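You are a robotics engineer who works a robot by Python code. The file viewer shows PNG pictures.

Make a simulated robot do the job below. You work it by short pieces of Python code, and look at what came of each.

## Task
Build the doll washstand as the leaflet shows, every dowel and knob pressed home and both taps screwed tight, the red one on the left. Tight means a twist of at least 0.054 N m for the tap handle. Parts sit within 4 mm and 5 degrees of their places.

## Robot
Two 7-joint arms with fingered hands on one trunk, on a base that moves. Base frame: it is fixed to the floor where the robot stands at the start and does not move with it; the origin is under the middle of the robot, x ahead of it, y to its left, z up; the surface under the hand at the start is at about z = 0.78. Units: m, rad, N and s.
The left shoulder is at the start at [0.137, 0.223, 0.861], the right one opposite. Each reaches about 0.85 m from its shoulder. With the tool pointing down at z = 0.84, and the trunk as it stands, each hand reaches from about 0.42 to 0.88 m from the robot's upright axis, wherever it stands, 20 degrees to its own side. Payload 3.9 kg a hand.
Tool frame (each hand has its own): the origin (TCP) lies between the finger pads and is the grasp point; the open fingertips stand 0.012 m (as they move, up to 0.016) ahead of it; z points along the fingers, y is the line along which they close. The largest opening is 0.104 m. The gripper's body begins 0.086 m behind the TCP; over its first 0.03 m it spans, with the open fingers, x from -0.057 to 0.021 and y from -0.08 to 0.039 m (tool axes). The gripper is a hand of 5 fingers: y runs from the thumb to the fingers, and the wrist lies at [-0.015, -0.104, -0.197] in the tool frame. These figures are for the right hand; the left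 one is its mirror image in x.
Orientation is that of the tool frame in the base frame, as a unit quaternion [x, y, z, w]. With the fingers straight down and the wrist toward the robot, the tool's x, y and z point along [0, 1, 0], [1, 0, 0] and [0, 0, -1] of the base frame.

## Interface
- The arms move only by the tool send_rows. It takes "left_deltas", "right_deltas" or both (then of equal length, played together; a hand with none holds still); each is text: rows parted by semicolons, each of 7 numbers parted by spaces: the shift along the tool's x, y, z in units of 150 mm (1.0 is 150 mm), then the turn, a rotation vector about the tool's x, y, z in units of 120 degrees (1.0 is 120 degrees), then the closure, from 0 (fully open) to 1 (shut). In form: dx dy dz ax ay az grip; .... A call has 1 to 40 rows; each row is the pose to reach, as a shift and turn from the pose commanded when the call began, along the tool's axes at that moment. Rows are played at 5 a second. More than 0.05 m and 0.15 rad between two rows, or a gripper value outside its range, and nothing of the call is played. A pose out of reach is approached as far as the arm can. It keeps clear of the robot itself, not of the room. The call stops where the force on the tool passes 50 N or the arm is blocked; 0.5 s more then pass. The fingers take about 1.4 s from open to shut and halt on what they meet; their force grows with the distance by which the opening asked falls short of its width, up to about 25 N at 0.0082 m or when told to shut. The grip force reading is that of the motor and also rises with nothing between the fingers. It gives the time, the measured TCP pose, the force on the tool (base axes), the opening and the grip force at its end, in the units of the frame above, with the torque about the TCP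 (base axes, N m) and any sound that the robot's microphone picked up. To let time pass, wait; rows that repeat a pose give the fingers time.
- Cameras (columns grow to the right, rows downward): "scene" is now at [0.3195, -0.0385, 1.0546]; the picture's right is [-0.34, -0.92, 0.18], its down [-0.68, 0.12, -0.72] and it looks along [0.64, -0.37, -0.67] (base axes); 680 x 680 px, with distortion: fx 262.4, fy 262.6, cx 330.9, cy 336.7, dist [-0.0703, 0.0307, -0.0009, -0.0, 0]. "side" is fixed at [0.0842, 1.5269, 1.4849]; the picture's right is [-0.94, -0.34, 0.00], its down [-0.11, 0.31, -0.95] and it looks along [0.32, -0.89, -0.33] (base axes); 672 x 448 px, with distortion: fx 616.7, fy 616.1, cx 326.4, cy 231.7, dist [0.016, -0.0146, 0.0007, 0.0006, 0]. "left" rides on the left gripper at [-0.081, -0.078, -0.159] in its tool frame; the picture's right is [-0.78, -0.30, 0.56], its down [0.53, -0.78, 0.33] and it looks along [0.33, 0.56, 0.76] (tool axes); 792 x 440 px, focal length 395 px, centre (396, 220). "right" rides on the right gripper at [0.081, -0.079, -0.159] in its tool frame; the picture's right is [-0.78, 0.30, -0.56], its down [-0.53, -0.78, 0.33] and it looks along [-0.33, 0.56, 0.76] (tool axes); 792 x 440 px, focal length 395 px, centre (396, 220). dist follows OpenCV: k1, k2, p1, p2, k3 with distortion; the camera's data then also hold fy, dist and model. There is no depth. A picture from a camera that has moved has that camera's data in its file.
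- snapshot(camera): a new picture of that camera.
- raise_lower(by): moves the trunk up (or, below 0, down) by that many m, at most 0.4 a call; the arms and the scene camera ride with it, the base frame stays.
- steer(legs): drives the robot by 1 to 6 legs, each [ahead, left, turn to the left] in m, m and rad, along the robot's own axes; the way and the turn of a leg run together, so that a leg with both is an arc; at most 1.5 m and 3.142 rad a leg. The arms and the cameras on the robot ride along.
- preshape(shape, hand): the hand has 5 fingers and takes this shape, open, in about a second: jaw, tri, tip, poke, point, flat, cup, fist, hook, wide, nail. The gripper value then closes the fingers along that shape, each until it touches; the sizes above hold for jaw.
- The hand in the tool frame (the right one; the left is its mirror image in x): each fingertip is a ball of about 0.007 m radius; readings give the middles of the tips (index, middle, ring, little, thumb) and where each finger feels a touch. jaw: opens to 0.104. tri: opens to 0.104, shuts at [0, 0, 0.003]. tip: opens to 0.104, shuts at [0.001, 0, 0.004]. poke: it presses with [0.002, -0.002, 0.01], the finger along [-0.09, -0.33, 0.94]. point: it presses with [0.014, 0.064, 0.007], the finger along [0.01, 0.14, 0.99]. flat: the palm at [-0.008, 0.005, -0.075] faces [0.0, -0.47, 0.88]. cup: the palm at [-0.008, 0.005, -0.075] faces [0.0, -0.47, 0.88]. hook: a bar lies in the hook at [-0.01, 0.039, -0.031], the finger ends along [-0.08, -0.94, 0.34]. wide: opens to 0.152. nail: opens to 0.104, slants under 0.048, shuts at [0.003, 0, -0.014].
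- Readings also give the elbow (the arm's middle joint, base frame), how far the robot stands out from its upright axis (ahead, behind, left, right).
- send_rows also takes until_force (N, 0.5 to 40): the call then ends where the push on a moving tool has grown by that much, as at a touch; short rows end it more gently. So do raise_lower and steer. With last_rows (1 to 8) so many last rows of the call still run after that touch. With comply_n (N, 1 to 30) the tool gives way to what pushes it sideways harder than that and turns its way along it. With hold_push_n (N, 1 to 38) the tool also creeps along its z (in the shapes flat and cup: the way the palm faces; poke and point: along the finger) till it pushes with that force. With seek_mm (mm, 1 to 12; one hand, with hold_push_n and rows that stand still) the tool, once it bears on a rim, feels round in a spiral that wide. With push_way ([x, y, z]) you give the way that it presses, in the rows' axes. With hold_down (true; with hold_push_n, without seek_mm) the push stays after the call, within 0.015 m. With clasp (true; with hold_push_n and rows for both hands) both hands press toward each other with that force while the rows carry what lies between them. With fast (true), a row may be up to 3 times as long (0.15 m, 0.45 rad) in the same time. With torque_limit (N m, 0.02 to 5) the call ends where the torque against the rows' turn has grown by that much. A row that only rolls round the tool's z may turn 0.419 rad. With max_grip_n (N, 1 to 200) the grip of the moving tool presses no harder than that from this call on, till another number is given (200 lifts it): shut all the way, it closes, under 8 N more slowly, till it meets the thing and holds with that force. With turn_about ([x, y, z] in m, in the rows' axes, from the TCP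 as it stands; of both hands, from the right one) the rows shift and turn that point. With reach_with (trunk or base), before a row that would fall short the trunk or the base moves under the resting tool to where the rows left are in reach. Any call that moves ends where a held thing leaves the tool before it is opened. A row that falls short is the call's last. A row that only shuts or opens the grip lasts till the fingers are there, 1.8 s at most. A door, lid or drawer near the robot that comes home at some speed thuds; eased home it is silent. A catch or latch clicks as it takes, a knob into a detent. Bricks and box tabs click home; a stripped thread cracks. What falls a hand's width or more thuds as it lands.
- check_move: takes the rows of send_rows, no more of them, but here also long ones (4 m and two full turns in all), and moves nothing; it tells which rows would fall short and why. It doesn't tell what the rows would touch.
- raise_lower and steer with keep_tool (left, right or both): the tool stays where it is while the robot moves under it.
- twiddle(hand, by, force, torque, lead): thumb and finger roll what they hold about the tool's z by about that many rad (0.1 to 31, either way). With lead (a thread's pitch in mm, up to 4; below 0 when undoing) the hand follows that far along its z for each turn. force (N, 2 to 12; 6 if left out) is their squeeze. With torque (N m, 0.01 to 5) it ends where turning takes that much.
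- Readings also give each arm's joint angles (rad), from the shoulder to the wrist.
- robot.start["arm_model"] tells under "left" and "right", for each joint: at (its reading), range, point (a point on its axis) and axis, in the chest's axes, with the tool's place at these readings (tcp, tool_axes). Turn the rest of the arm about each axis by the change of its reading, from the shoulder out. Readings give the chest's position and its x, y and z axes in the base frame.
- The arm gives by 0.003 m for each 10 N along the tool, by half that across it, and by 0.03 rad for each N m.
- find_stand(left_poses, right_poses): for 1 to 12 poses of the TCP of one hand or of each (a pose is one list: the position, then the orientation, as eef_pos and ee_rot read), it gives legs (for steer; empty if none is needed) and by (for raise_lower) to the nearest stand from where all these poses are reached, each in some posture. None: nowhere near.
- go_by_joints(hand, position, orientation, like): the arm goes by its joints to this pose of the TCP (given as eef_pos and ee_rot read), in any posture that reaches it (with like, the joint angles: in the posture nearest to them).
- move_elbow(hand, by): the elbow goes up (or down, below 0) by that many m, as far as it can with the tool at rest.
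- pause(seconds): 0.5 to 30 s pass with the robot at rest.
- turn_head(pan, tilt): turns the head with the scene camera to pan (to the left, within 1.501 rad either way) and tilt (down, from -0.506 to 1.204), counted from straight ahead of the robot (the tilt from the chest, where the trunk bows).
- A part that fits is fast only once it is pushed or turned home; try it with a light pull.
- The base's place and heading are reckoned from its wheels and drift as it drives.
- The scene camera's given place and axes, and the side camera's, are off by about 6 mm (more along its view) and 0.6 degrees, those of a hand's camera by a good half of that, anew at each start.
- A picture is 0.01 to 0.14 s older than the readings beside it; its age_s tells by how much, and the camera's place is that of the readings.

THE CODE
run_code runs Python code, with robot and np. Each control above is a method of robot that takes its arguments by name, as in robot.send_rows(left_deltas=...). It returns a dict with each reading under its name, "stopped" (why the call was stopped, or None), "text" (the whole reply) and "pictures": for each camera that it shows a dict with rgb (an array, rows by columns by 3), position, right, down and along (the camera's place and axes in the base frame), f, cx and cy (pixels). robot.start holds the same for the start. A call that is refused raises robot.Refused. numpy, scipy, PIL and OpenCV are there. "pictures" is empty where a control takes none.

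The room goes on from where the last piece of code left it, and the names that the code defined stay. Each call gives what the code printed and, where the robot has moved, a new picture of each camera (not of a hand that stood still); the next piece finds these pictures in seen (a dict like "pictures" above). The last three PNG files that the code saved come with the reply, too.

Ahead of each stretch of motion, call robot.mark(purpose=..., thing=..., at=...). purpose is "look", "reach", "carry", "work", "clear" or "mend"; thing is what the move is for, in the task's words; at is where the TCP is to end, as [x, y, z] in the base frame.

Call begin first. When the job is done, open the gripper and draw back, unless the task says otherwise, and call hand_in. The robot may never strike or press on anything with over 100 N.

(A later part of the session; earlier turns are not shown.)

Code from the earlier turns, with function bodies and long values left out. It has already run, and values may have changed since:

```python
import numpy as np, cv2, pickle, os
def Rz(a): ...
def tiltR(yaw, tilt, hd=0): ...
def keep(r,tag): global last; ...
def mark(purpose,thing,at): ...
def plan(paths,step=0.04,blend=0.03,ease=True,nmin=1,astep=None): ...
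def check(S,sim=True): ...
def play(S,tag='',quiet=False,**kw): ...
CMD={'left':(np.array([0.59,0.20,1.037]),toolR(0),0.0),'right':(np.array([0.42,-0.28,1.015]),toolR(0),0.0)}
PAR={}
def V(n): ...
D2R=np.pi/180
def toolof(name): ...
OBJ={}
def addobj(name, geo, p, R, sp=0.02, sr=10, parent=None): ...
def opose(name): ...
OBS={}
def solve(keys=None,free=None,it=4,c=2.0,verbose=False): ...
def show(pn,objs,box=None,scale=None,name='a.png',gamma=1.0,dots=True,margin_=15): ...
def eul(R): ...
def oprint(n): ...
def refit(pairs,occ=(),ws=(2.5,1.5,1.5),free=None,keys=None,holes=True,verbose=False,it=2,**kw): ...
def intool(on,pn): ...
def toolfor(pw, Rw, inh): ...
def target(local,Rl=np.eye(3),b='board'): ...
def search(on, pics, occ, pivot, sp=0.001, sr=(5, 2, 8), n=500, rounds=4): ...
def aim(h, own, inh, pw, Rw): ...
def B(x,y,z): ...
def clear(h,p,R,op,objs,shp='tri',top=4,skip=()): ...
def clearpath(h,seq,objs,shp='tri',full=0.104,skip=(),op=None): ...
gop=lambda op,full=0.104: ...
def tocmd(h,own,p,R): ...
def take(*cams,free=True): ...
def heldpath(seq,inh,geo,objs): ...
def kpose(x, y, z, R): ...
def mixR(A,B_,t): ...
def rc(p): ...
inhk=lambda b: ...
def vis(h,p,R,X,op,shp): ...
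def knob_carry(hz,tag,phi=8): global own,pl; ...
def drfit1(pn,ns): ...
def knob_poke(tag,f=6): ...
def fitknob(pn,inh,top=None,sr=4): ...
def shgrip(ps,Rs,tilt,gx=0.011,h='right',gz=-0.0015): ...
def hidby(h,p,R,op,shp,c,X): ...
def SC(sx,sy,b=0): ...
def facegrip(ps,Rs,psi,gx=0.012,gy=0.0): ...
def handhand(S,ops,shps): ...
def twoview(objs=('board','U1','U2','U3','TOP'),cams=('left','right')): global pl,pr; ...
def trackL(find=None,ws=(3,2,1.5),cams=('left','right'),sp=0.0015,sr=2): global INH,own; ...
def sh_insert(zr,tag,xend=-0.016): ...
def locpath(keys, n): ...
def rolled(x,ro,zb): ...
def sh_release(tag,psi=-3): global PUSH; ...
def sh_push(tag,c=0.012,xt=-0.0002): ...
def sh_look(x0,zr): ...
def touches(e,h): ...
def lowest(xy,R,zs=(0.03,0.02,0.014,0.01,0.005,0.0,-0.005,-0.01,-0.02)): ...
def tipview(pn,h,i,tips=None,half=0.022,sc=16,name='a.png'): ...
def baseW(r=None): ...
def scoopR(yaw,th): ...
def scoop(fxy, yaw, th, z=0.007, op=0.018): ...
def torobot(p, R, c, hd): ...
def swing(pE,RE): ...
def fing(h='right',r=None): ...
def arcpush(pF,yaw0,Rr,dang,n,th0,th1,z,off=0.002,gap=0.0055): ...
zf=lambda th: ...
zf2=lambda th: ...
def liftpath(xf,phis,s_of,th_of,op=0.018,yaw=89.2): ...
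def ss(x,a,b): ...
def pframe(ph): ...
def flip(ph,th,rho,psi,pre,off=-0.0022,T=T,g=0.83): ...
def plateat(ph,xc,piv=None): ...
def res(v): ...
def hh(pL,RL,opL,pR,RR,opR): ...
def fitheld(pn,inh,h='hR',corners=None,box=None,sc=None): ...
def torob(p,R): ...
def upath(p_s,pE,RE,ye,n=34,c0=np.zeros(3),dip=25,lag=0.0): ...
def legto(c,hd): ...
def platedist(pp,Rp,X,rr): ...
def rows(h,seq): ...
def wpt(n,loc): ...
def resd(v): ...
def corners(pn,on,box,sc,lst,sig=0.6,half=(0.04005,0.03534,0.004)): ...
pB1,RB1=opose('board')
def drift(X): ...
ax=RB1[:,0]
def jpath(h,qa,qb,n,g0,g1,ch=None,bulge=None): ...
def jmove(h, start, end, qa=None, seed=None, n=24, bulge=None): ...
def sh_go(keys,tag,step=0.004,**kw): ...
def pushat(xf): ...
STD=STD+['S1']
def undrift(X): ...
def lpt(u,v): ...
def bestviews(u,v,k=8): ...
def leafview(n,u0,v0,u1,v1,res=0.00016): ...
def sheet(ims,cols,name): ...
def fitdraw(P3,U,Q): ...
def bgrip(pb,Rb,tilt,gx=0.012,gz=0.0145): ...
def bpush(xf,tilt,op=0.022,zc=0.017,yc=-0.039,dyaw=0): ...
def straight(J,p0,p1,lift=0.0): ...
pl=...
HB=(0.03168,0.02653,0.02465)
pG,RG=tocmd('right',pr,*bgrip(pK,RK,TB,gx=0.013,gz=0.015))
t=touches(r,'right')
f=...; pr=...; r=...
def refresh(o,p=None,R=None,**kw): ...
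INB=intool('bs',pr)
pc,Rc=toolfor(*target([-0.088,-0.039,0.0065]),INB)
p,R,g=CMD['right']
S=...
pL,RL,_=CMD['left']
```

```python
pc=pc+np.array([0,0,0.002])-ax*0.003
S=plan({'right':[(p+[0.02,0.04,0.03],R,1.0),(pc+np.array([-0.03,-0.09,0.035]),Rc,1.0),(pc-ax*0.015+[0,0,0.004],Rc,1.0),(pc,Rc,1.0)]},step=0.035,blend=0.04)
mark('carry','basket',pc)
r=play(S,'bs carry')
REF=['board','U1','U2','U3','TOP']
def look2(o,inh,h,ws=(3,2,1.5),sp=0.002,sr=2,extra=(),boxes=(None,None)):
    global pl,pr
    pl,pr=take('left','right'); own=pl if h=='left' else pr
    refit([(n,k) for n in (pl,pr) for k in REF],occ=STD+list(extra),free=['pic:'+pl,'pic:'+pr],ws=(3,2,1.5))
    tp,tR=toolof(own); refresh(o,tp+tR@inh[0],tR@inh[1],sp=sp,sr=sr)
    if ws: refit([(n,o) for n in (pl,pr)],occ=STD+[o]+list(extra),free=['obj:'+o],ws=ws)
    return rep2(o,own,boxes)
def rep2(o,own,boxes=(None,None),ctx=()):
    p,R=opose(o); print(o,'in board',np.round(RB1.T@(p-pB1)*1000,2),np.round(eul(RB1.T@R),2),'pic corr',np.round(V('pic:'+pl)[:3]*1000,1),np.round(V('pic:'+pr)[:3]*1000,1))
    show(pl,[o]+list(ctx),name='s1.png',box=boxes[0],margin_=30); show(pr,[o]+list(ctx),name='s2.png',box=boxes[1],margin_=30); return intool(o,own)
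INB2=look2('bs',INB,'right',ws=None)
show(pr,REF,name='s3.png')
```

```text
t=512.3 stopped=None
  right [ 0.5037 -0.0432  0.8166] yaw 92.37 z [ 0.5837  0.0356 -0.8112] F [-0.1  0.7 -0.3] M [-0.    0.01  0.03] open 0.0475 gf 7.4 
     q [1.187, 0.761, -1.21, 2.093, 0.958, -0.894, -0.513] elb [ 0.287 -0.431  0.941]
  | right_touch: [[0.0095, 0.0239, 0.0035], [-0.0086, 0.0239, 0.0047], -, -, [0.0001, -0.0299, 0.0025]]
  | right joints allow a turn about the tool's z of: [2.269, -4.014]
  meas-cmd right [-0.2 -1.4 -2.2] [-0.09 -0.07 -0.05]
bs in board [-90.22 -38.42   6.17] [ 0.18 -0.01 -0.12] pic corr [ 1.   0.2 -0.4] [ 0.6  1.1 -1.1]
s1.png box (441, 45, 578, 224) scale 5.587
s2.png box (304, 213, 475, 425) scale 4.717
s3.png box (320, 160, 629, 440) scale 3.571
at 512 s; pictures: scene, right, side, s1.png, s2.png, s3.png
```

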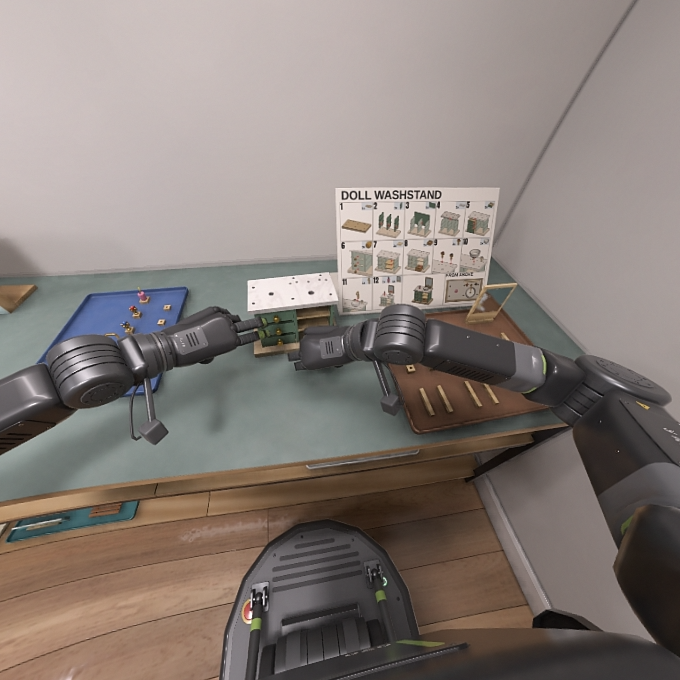

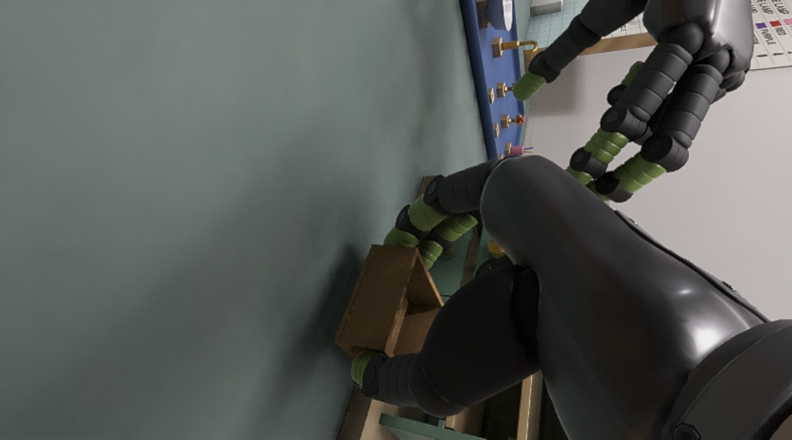

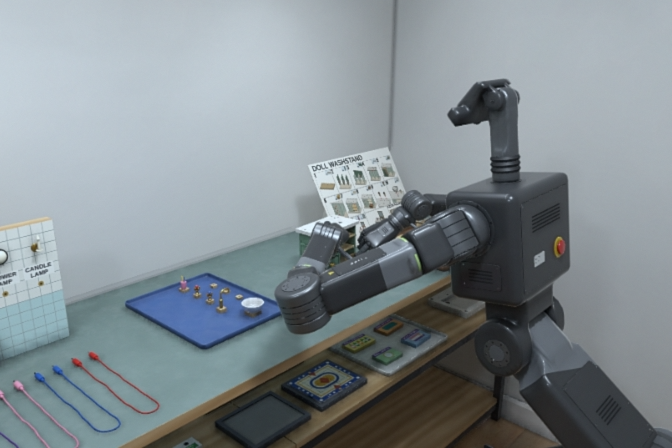

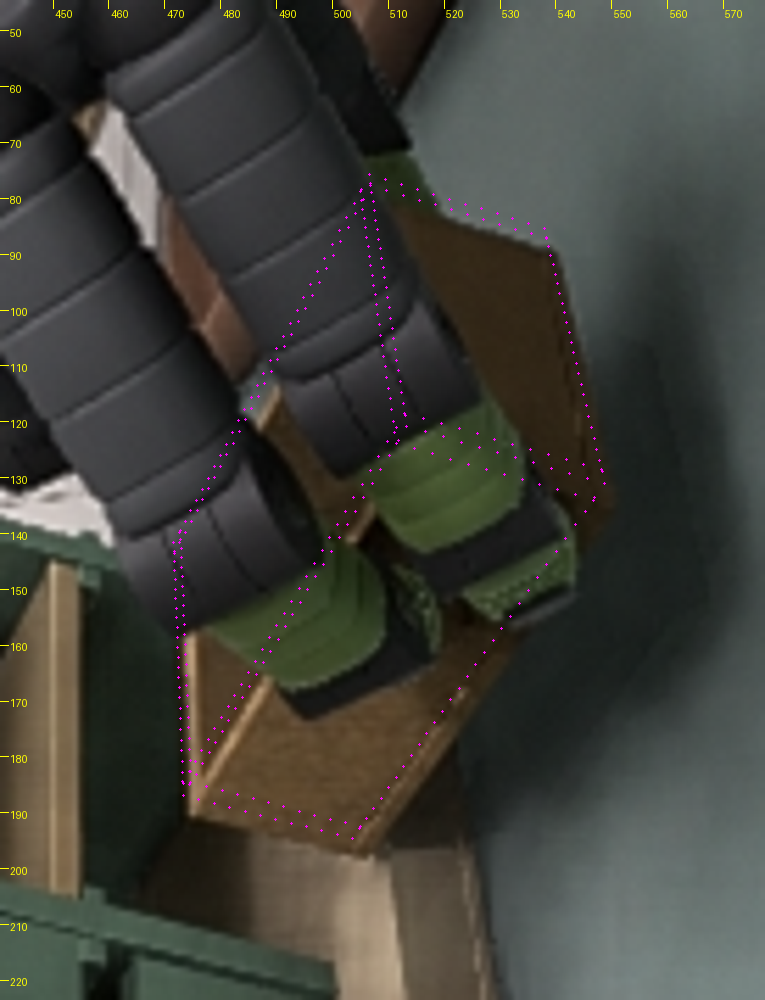

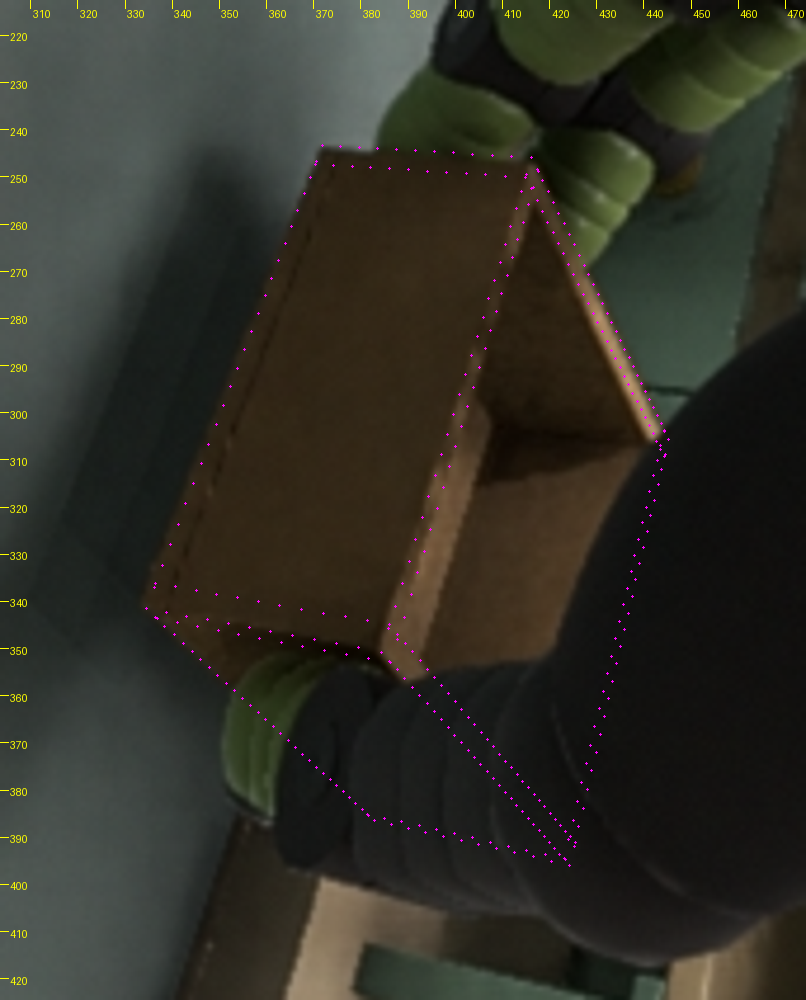

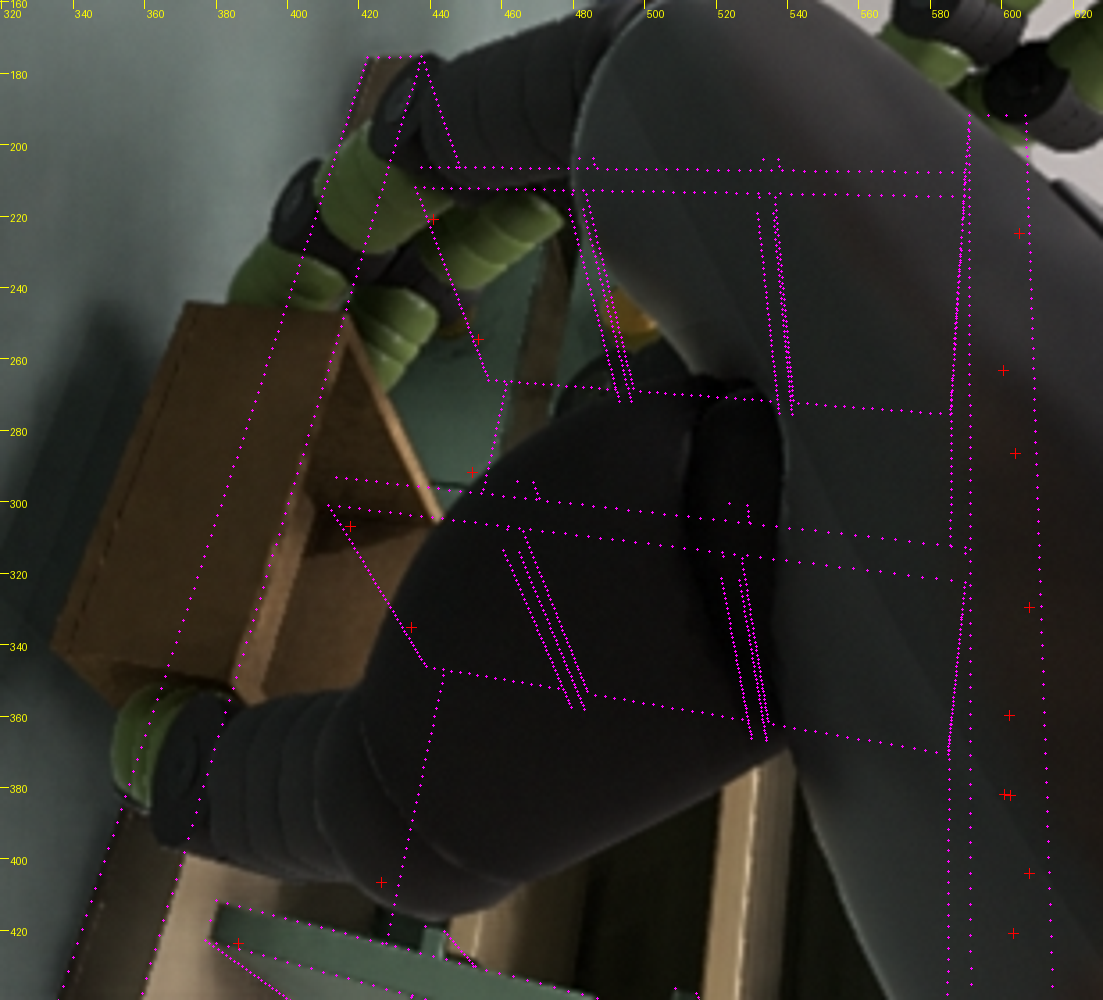

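```python
corners(pl,'bs',(441,45),5.587,[((1,1,1),(189,816)),((1,1,0),(371,857)),((-1,-1,0),(558,253)),((-1,1,0),(617,508))],half=HB)
corners(pr,'bs',(304,213),4.717,[((-1,1,0),(320,148)),((-1,1,1),(531,162)),((-1,-1,0),(142,607)),((-1,-1,1),(381,650))],half=HB)
solve(free=['obj:bs']); refit([(pl,'bs'),(pr,'bs')],occ=STD+['bs'],free=['obj:bs'],ws=(1.5,1.5)); INB=rep2('bs',pr)
f=np.array(last['right_fingertips']); print([np.round(INB[1].T@(f[i]-INB[0])*1000,1) for i in (0,1,4)])
for xc in (-0.048,-0.045,-0.043):
    p,R=toolfor(*target([xc,-0.039,0.0]),INB); print(xc,clear('right',p,R,0.05,STD+['table'],'tri',4),clear('right',p,R,0.066,STD+['table'],'tri',2))
```

```text
bs in board [-88.74 -36.76   4.18] [1.31 1.55 0.97] pic corr [ 1.   0.2 -0.4] [ 0.6  1.1 -1.1]
s1.png box (444, 50, 579, 228) scale 5.618
s2.png box (304, 212, 472, 422) scale 4.762
[array([-24.4,  33.5,   9.3]), array([-10.3,  33. ,  19.4]), array([-19.8, -30.8,  15.7])]
-0.048 [(10.7, 'U2', 'm1'), (11.1, 'board', 'i1'), (12.7, 'table', 'i1'), (13.4, 'D1', 'm1')] [(10.6, 'U2', 'm1'), (10.9, 'board', 'i1')]
-0.045 [(7.7, 'U2', 'm1'), (8.7, 'board', 'i1'), (10.4, 'S1', 'l3'), (10.6, 'D1', 'm1')] [(7.6, 'U2', 'm1'), (8.5, 'board', 'i1')]
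-0.043 [(5.7, 'U2', 'm1'), (7.3, 'board', 'i1'), (8.4, 'S1', 'l3'), (8.8, 'D1', 'm1')] [(5.7, 'U2', 'm1'), (6.8, 'D1', 'm1')]
at 512 s; pictures: s1.png, s2.png
```

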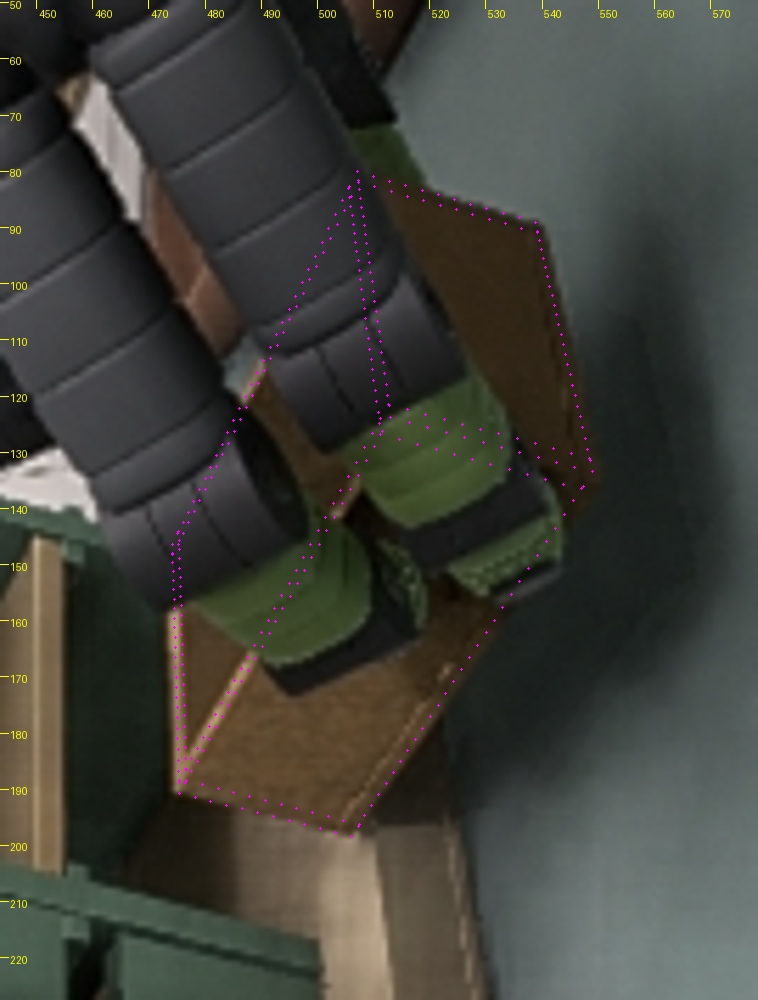

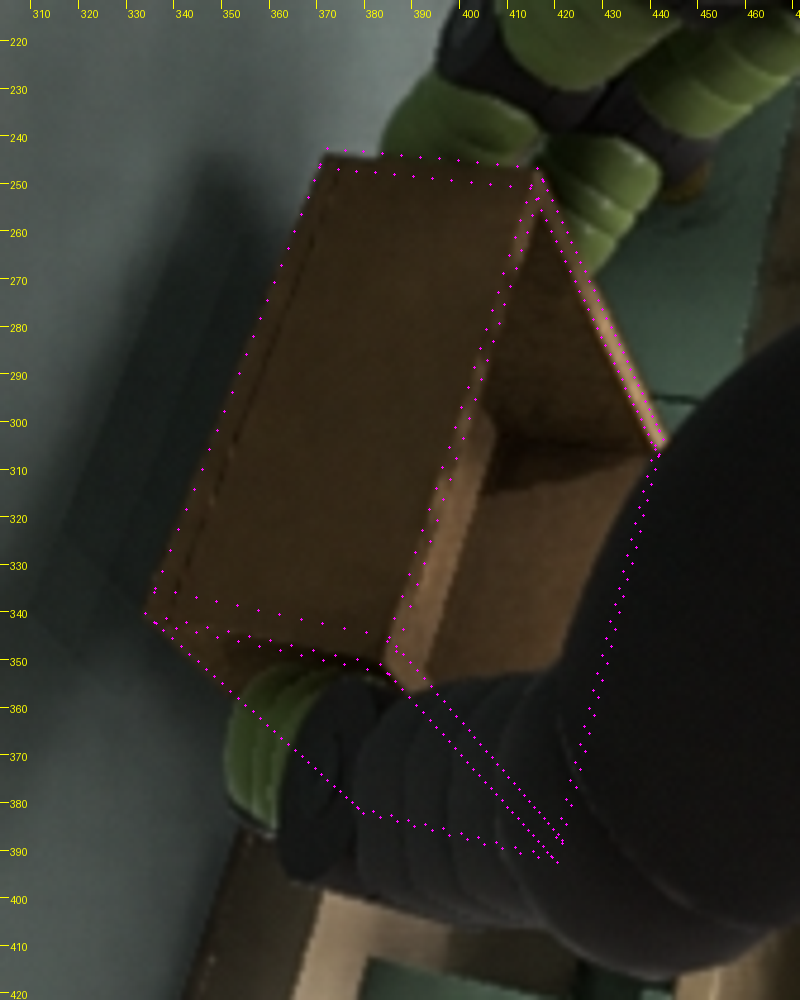

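```python
W=[(*aim('right',pr,INB,*target([x,-0.039,z])),1.0) for x,z in ((-0.075,0.0045),(-0.0465,0.004),(-0.0445,0.001))]
pE,RE=aim('right',pr,INB,*target([-0.0445,-0.039,-0.0015]))
mark('carry','basket',pE)
r=play(plan({'right':W},step=0.008,blend=0.003),'bs in',until_force=4)
if r['stopped'] is None:
    r=play(plan({'right':[(pE,RE,1.0)]},step=0.001,ease=False),'bs set',until_force=1.5)
INB2=look2('bs',INB,'right',sp=0.001,sr=1.5,ws=(2,1.5))
```

```text
t=514.6 stopped=None
  right [ 0.5474 -0.0417  0.8141] yaw 91.69 z [ 0.6047  0.0135 -0.7963] F [-0.7 -0.4  2.2] M [ 0.02 -0.01 -0.01] open 0.0475 gf 7.8 
     q [1.223, 0.7, -1.218, 1.946, 0.993, -0.871, -0.606] elb [ 0.305 -0.414  0.944]
  | right_touch: [[0.0076, 0.0234, 0.0039], [-0.0094, 0.0244, 0.0039], -, -, [-0.001, -0.0298, 0.0037]]
  | right joints allow a turn about the tool's z of: [2.269, -3.84]
  meas-cmd right [-0.3 -0.8 -0.9] [0.04 0.08 0.22]
t=515.6 stopped=stopped in row 2 (right hand): the force on the tool changed by as much as was asked; the commanded pose now lies on the row's line, as far along as the tool got
  right [ 0.5487 -0.0411  0.8133] yaw 91.64 z [ 0.6021  0.0109 -0.7984] F [-0.5 -0.3  1.3] M [0.06 0.01 0.  ] open 0.0476 gf 7.7 
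     q [1.223, 0.698, -1.218, 1.943, 0.995, -0.873, -0.606] elb [ 0.303 -0.412  0.942]
  | right_touch: [[0.0074, 0.024, 0.0039], [-0.0087, 0.0243, 0.0047], -, -, [0.0006, -0.0302, 0.0027]]
  | right joints allow a turn about the tool's z of: [2.269, -3.84]
  | stopped in row 2 (right hand): the force on the tool changed by as much as was asked; the commanded pose now lies on the row's line, as far along as the tool got
  meas-cmd right [0. 0. 0.] [0. 0. 0.]
bs in board [-45.43 -38.59   1.72] [0.3  1.13 0.69] pic corr [ 1.4  2.1 -0.3] [-0.3  0.7  0. ]
s1.png box (427, 93, 550, 257) scale 6.098
s2.png box (304, 212, 472, 422) scale 4.762
at 516 s; pictures: scene, right, side, s1.png, s2.png
```

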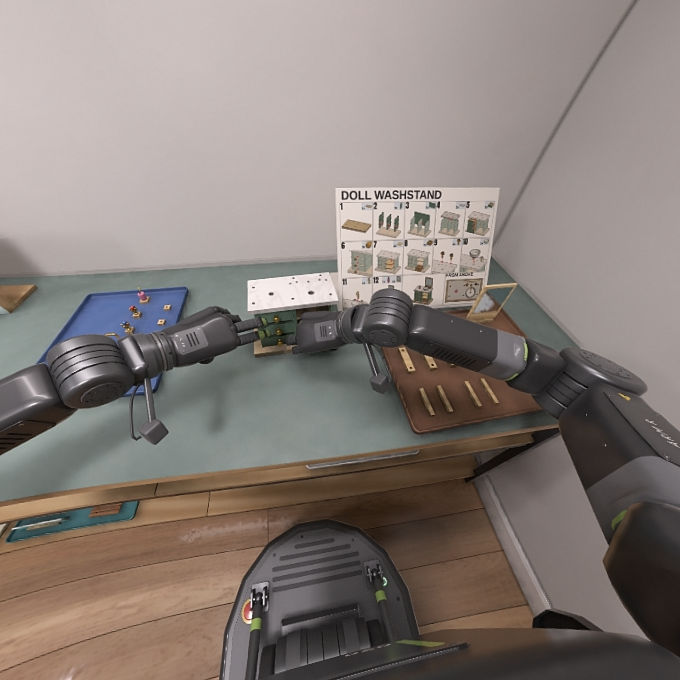

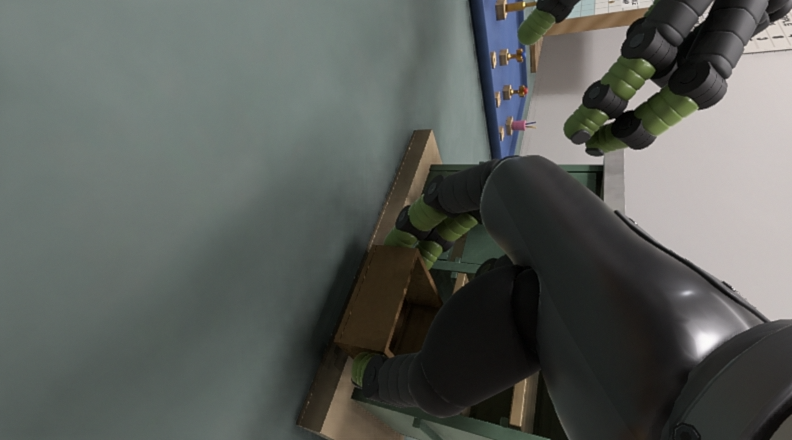

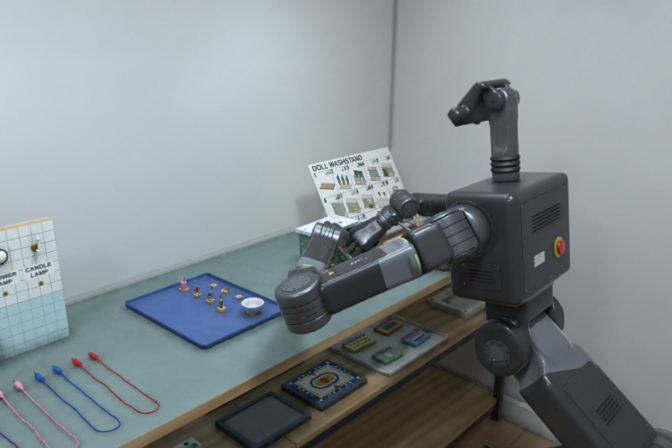

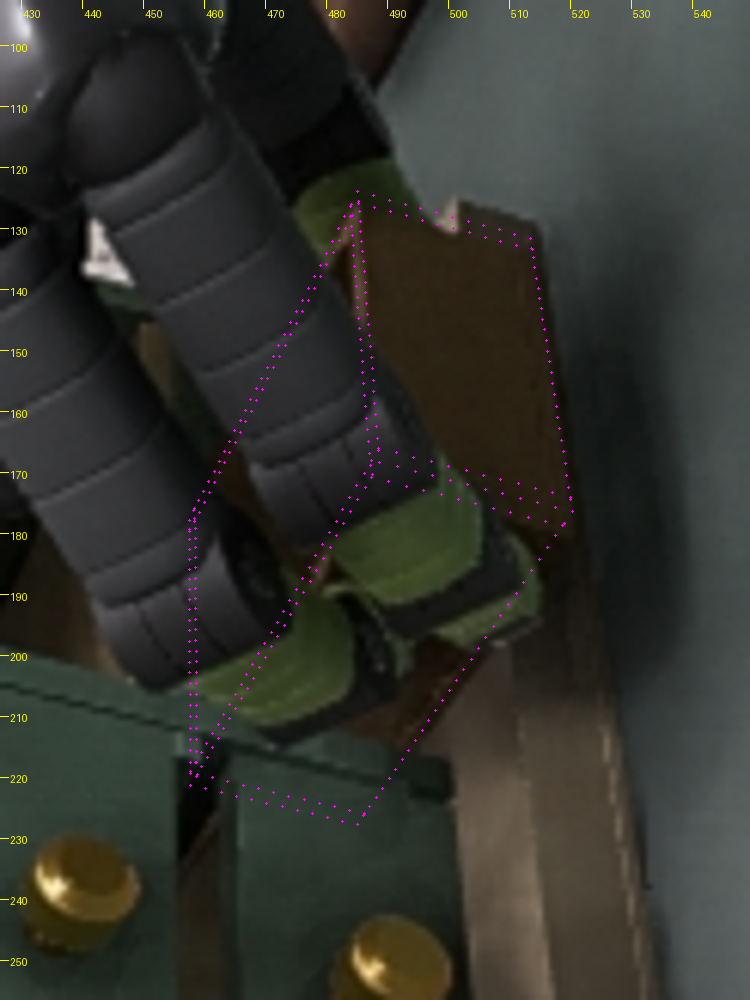

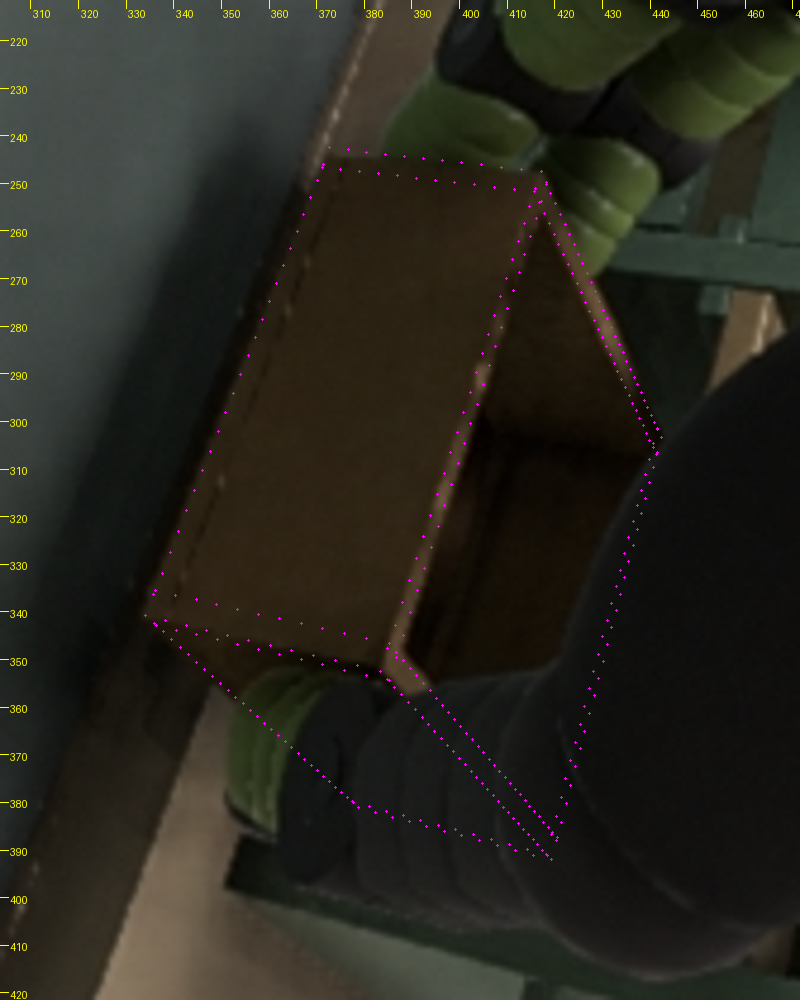

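```python
p,R,g=CMD['right']; go_=gop(0.066)
mark('clear','basket',p-ax*0.038)
r=play({'right':[(p,R,go_)]},'bs open'); fing(); CMD['right']=(p,R,go_)
OPB=0.018
def bpush(xf,tilt=49,op=OPB,zc=0.02,yc=-0.039,dyaw=0):
    a=op/2+0.007; T_=np.array([0,-a,0.003]); M_=np.array([-0.009,a,0.0037]); Tn=T_+[-0.005,0,0.0092]; Mn=M_+[-0.0045,0,0.0078]
    R=tiltR(90,tilt); d=R@(Mn-Tn); R=RB1@Rz(np.degrees(np.arctan2(d[0],d[1]))+dyaw)@R
    pn=B(xf,yc,0)-R@(Tn+Mn)/2; pn[2]=B(xf,yc,zc)[2]-(R@(T_+M_)/2)[2]; return pn,R
pp,Rpp=tocmd('right',pr,*bpush(-0.083))
S=plan({'right':[(p-ax*0.036+[0,0,0.002],mixR(R,Rpp,0.2),go_),(pp,Rpp,gop(OPB))]},step=0.012,blend=0.003,astep=0.08); S['right']+=[S['right'][-1]]
refresh('bs',*target([-0.045,-0.0386,0.0]),sp=[0.002,0.002,0.0004],sr=[0.2,0.2,2])
cl=clearpath('right',S['right'],STD+['table','bs']); print(cl, clear('right',*bpush(-0.0337),OPB,STD+['table'],'tri',5))
if cl[0][0]>2 and not any(x is not None for x in (touches(r,'right') or [None])):
    mark('reach','basket',pp)
    r=play(S,'bs behind'); fing()
    pl,pr=take('left','right'); refit([(n,k) for n in (pl,pr) for k in REF],occ=STD+['bs'],free=['pic:'+pl,'pic:'+pr],ws=(3,2,1.5))
    refit([(n,'bs') for n in (pl,pr)],occ=STD+['bs'],free=['obj:bs'],ws=(2,1.5)); rep2('bs',pr,ctx=['U1','U2','board'],boxes=((400,60,560,260),(320,200,520,420)))
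```

```text
t=517.1 stopped=None
  right [ 0.5481 -0.0408  0.8127] yaw 91.64 z [ 0.6021  0.0109 -0.7984] F [-0.2 -0.2 -0.3] M [-0.01 -0.    0.02] open 0.0679 gf 0.1 
     q [1.223, 0.698, -1.218, 1.944, 0.993, -0.873, -0.606] elb [ 0.303 -0.412  0.944]
  | left_mean force: [-0.19, 0.08, 0.1]
  | right_mean force: [-0.13, 0.02, 0.29]
  | right joints allow a turn about the tool's z of: [2.269, -3.84]
  meas-cmd right [-0.6  0.3 -0.6] [0. 0. 0.]
   i [542.7  -0.9 804.2] tool [ 8.3 40.1  4. ] touch-mid W None
   m [556.2  -0.  814.9] tool [-9.  40.5  3.6] touch-mid W None
   t [551.2 -82.4 810.3] tool [  0.1 -41.7   3.4] touch-mid W None
[(2.6, 'bs', 'thumb', 0), (2.6, 'bs', 'thumb', 1), (6.5, 'bs', 'm1', 11)] [(3.3, 'board', 'i1'), (6.5, 'S2', 'm1'), (6.5, 'U1', 'thumb'), (9.4, 'S1', 'l2'), (9.8, 'U2', 'm2')]
t=520.2 stopped=None
  right [ 0.5165 -0.0502  0.8126] yaw 101.96 z [ 0.7384  0.1548 -0.6564] F [ 0.5  0.5 -0.4] M [-0.    0.01  0.04] open 0.0196 gf 0.0 
     q [1.138, 0.85, -1.25, 2.093, 0.929, -0.644, -0.798] elb [ 0.265 -0.453  0.941]
  | right joints allow a turn about the tool's z of: [1.571, -4.014]
  meas-cmd right [-0.6 -0.4  0.6] [-0.17  0.04 -0.24]
   i [510.3 -36.8 803.1] tool [ 9.3 14.4  3.7] touch-mid W None
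   m [522.1 -33.6 816.5] tool [-8.8 15.1  4.1] touch-mid W None
   t [521.6 -65.2 811.1] tool [ -0.1 -15.7   2.4] touch-mid W None
bs in board [-45.51 -38.46   0.68] [0.02 0.17 0.06] pic corr [ 1.1  2.6 -0.3] [-0.1  0.9 -0.4]
s1.png box (400, 60, 560, 260) scale 5.000
s2.png box (320, 200, 520, 420) scale 4.545
at 520 s; pictures: scene, right, side, s1.png, s2.png
```

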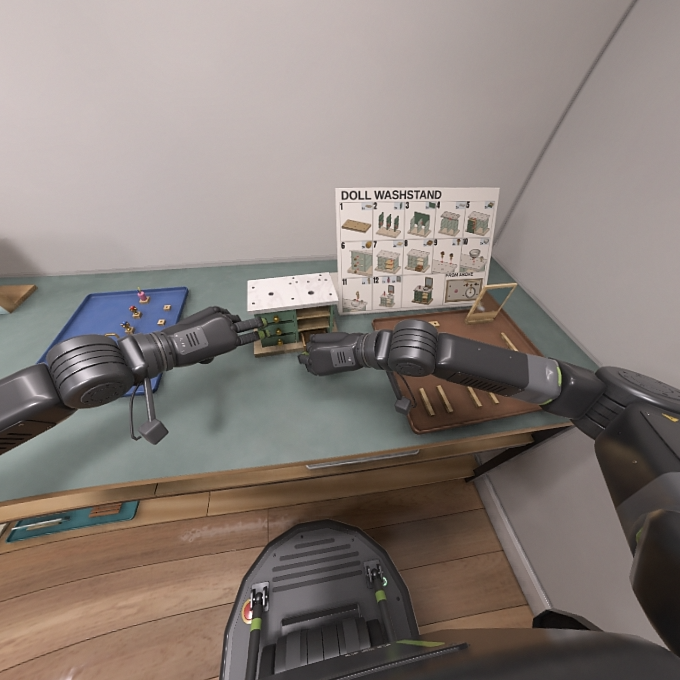

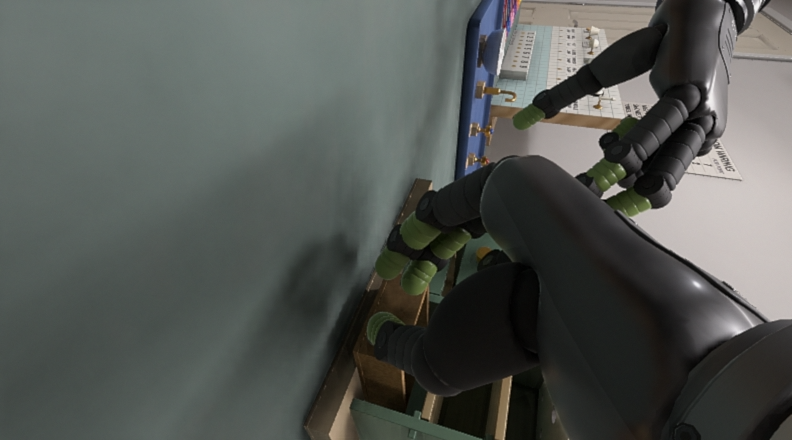

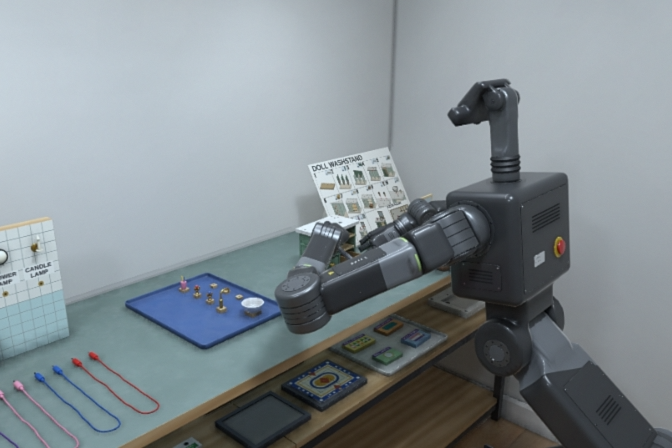

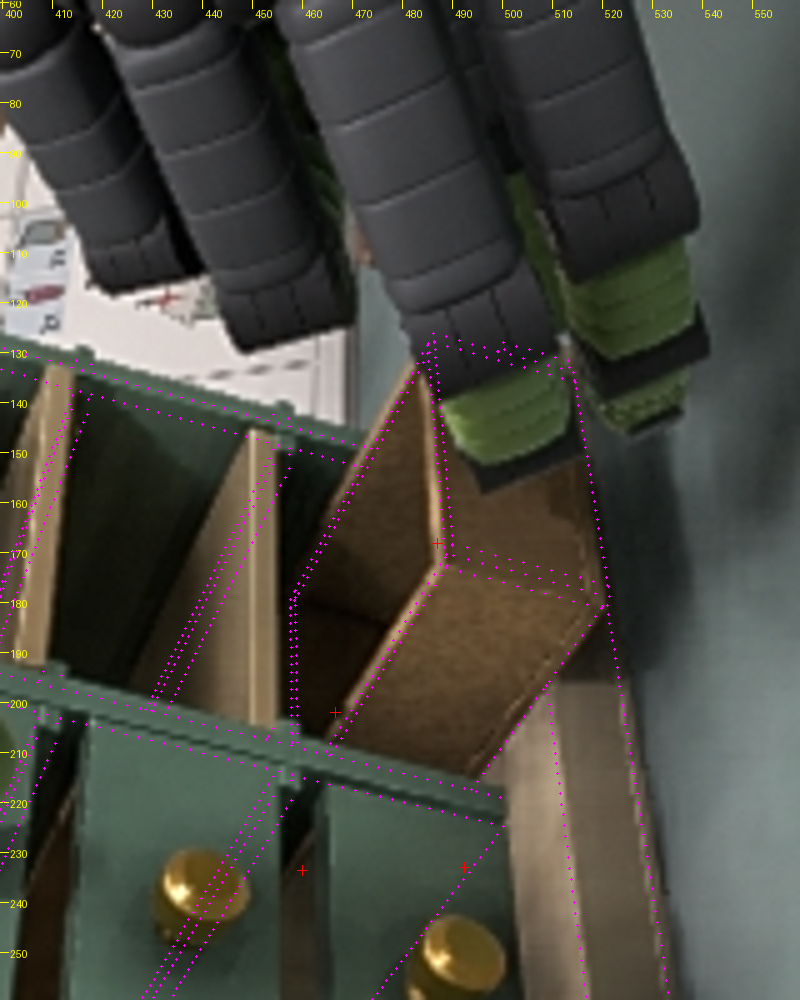

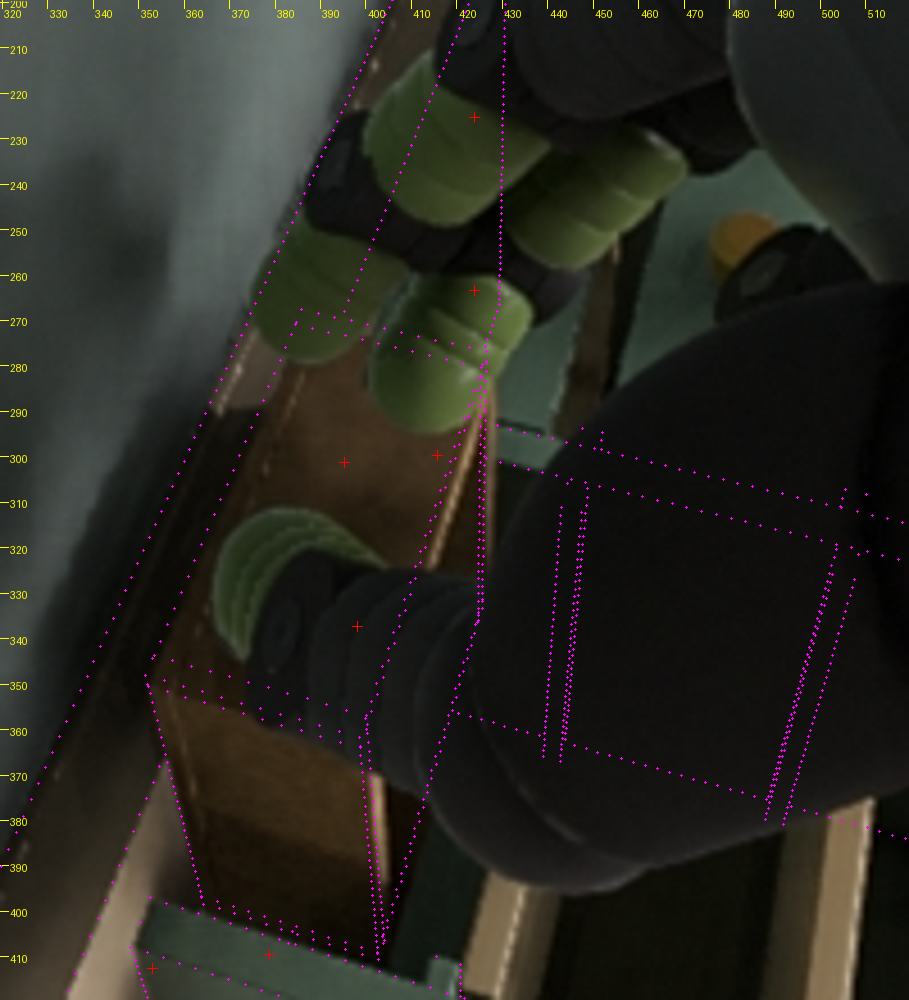

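```python
pp,Rpp=tocmd('right',pr,*bpush(-0.047,yc=-0.0387))
mark('work','basket',pp)
r=play(plan({'right':[(pp,Rpp,gop(OPB))]},step=0.005),'bs push1',until_force=3.5); fing()
def bslook(x0):
    global pl,pr
    pl,pr=take('left','right'); refresh('bs',*target([x0,-0.0386,0.0005]),sp=[0.003,0.003,0.0004],sr=[0.2,0.2,4])
    refit([(n,k) for n in (pl,pr) for k in REF],occ=STD+['bs'],free=['pic:'+pl,'pic:'+pr],ws=(3,2,1.5))
    refit([(n,'bs') for n in (pl,pr)],occ=STD+['bs'],free=['obj:bs'],ws=(3,2,1.5)); rep2('bs',pr,ctx=['U1','U2','board'],boxes=((400,100,560,260),(320,200,520,440)))
bslook(-0.047+0.0317)
```

```text
t=522.5 stopped=None
  right [ 0.5513 -0.0477  0.8129] yaw 101.96 z [ 0.7384  0.1548 -0.6564] F [-0.3  0.8 -0.1] M [-0.   -0.02 -0.01] open 0.0184 gf 0.0 
     q [1.196, 0.798, -1.272, 1.96, 1.045, -0.613, -0.906] elb [ 0.281 -0.44   0.948]
  | right joints allow a turn about the tool's z of: [1.571, -3.84]
  meas-cmd right [-1.1 -0.4  0.8] [-0.13 -0.03 -0.33]
   i [545.2 -33.  803.6] tool [ 8.9 15.6  3.9] touch-mid W None
   m [557.3 -30.  817.1] tool [-9.4 16.   4.4] touch-mid W None
   t [556.9 -64.  810.4] tool [  0.5 -17.1   3.3] touch-mid W None
bs in board [-14.28 -39.15   0.48] [ 0.01  0.02 -0.26] pic corr [ 0.8  1.6 -0.2] [-0.7  0.1 -0.8]
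s1.png box (400, 100, 560, 260) scale 6.250
s2.png box (320, 200, 520, 440) scale 4.167
at 522 s; pictures: scene, right, side, s1.png, s2.png
```

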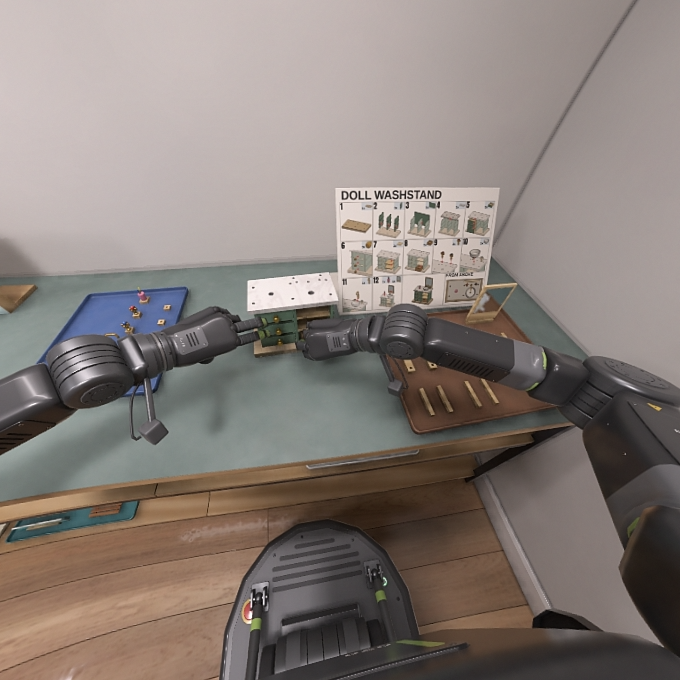

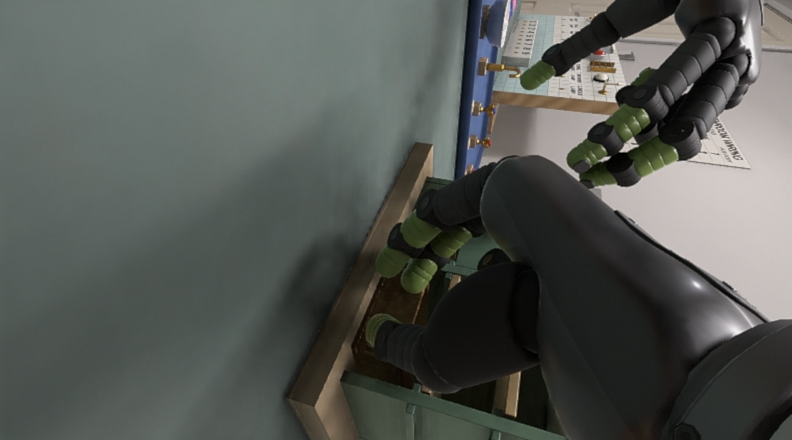

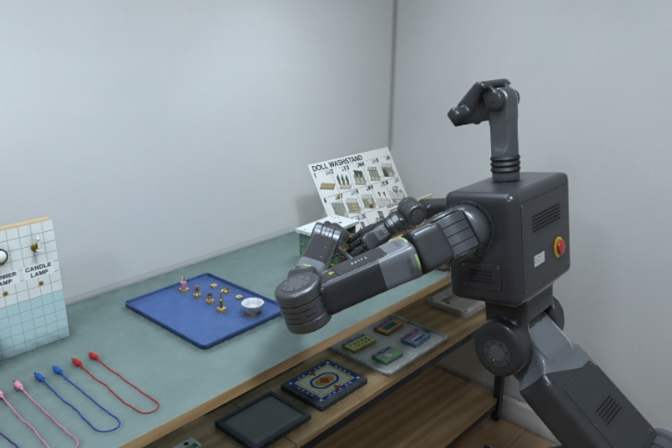

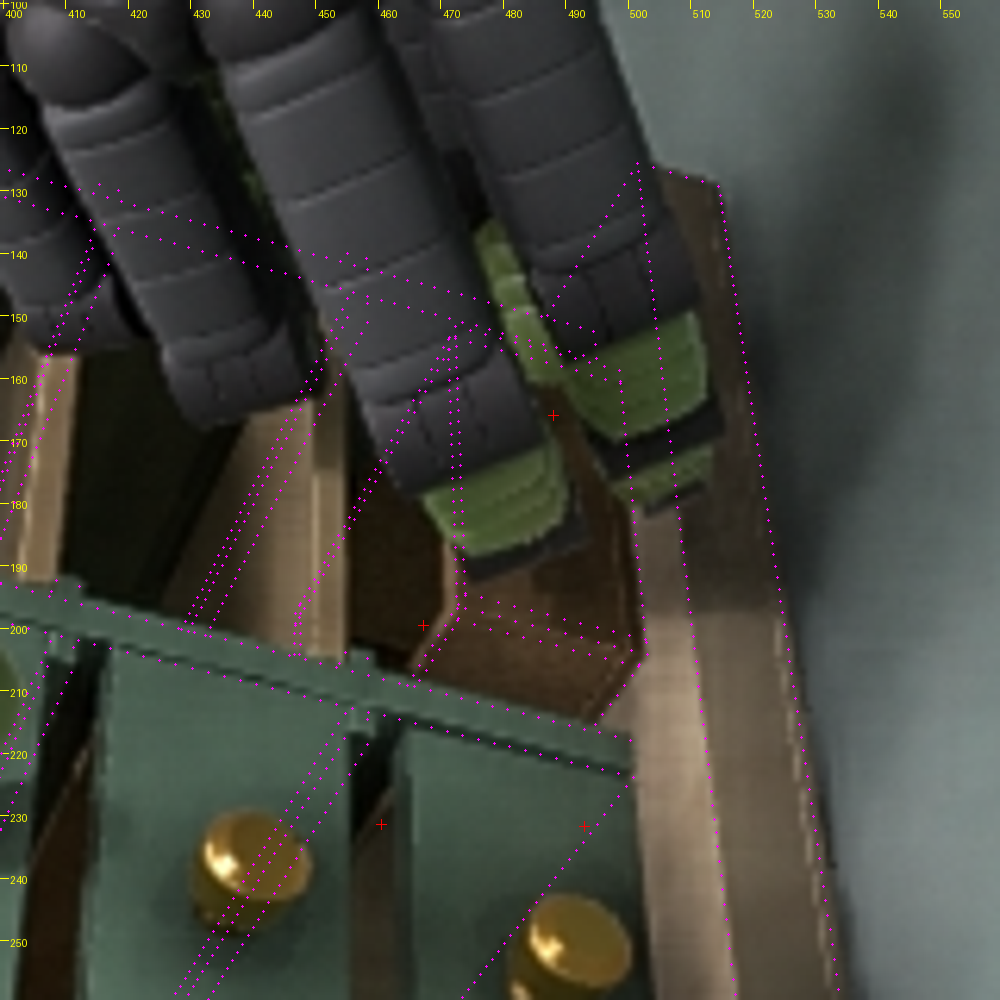

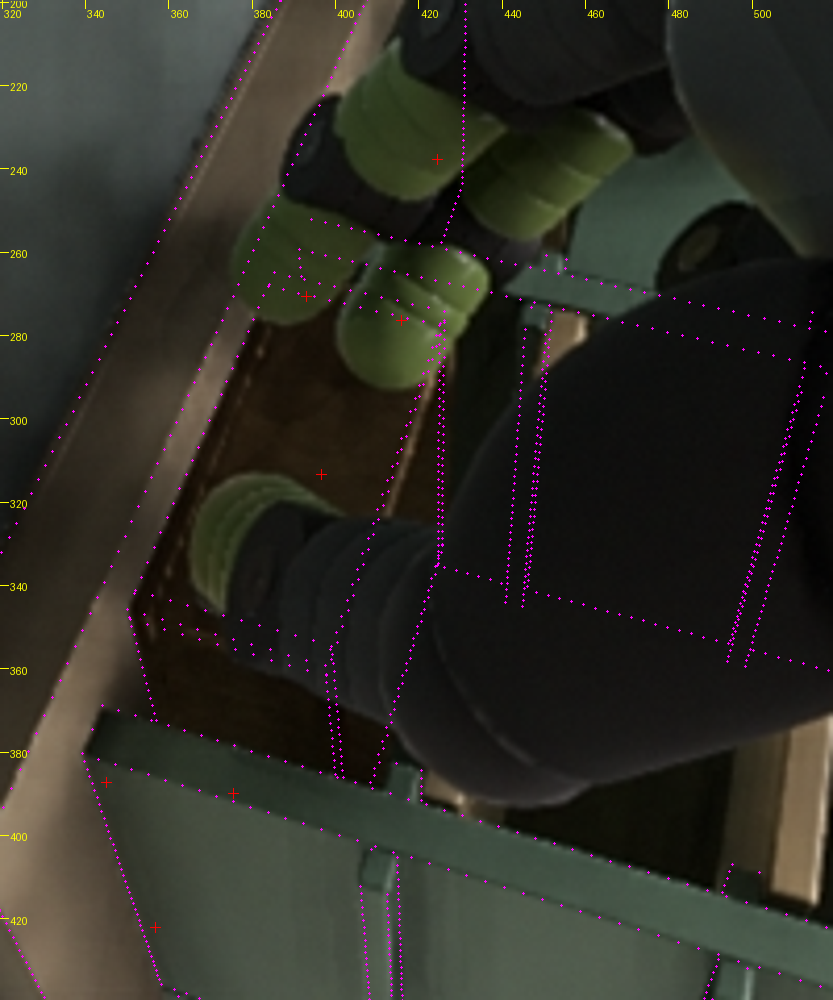

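```python
p,R,g=CMD['right']; pp=p+ax*0.0123
mark('work','basket',pp)
r=play(plan({'right':[(pp,R,g)]},step=0.004),'bs push2',until_force=3.5); fing()
bslook(-0.002)
```

```text
t=523.9 stopped=stopped in row 5 (right hand): the force on the tool changed by as much as was asked; the commanded pose now lies on the row's line, as far along as the tool got
  right [ 0.5585 -0.0475  0.8133] yaw 101.96 z [ 0.7384  0.1548 -0.6564] F [0.2 0.5 0. ] M [0.04 0.01 0.  ] open 0.0183 gf 0.0 
     q [1.204, 0.787, -1.274, 1.936, 1.066, -0.607, -0.929] elb [ 0.286 -0.436  0.948]
  | right_touch: [[0.0132, 0.0156, 0.0118], -, -, -, -]
  | right joints allow a turn about the tool's z of: [1.571, -3.84]
  | stopped in row 5 (right hand): the force on the tool changed by as much as was asked; the commanded pose now lies on the row's line, as far along as the tool got
  meas-cmd right [0. 0. 0.] [0. 0. 0.]
   i [552.5 -32.9 804. ] tool [ 8.9 15.6  3.9] touch-mid W [ 3.1  0.6 -8.4]
   m [564.5 -29.9 817.5] tool [-9.4 16.   4.4] touch-mid W None
   t [564.2 -63.8 810.8] tool [  0.5 -17.1   3.3] touch-mid W None
bs in board [ -1.9  -38.67  -0.  ] [ 0.02 -0.09  0.53] pic corr [ 1.2  1.8 -0.3] [-0.7  0.2 -1. ]
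s1.png box (400, 100, 560, 260) scale 6.250
s2.png box (320, 200, 520, 440) scale 4.167
at 524 s; pictures: scene, right, side, s1.png, s2.png
```

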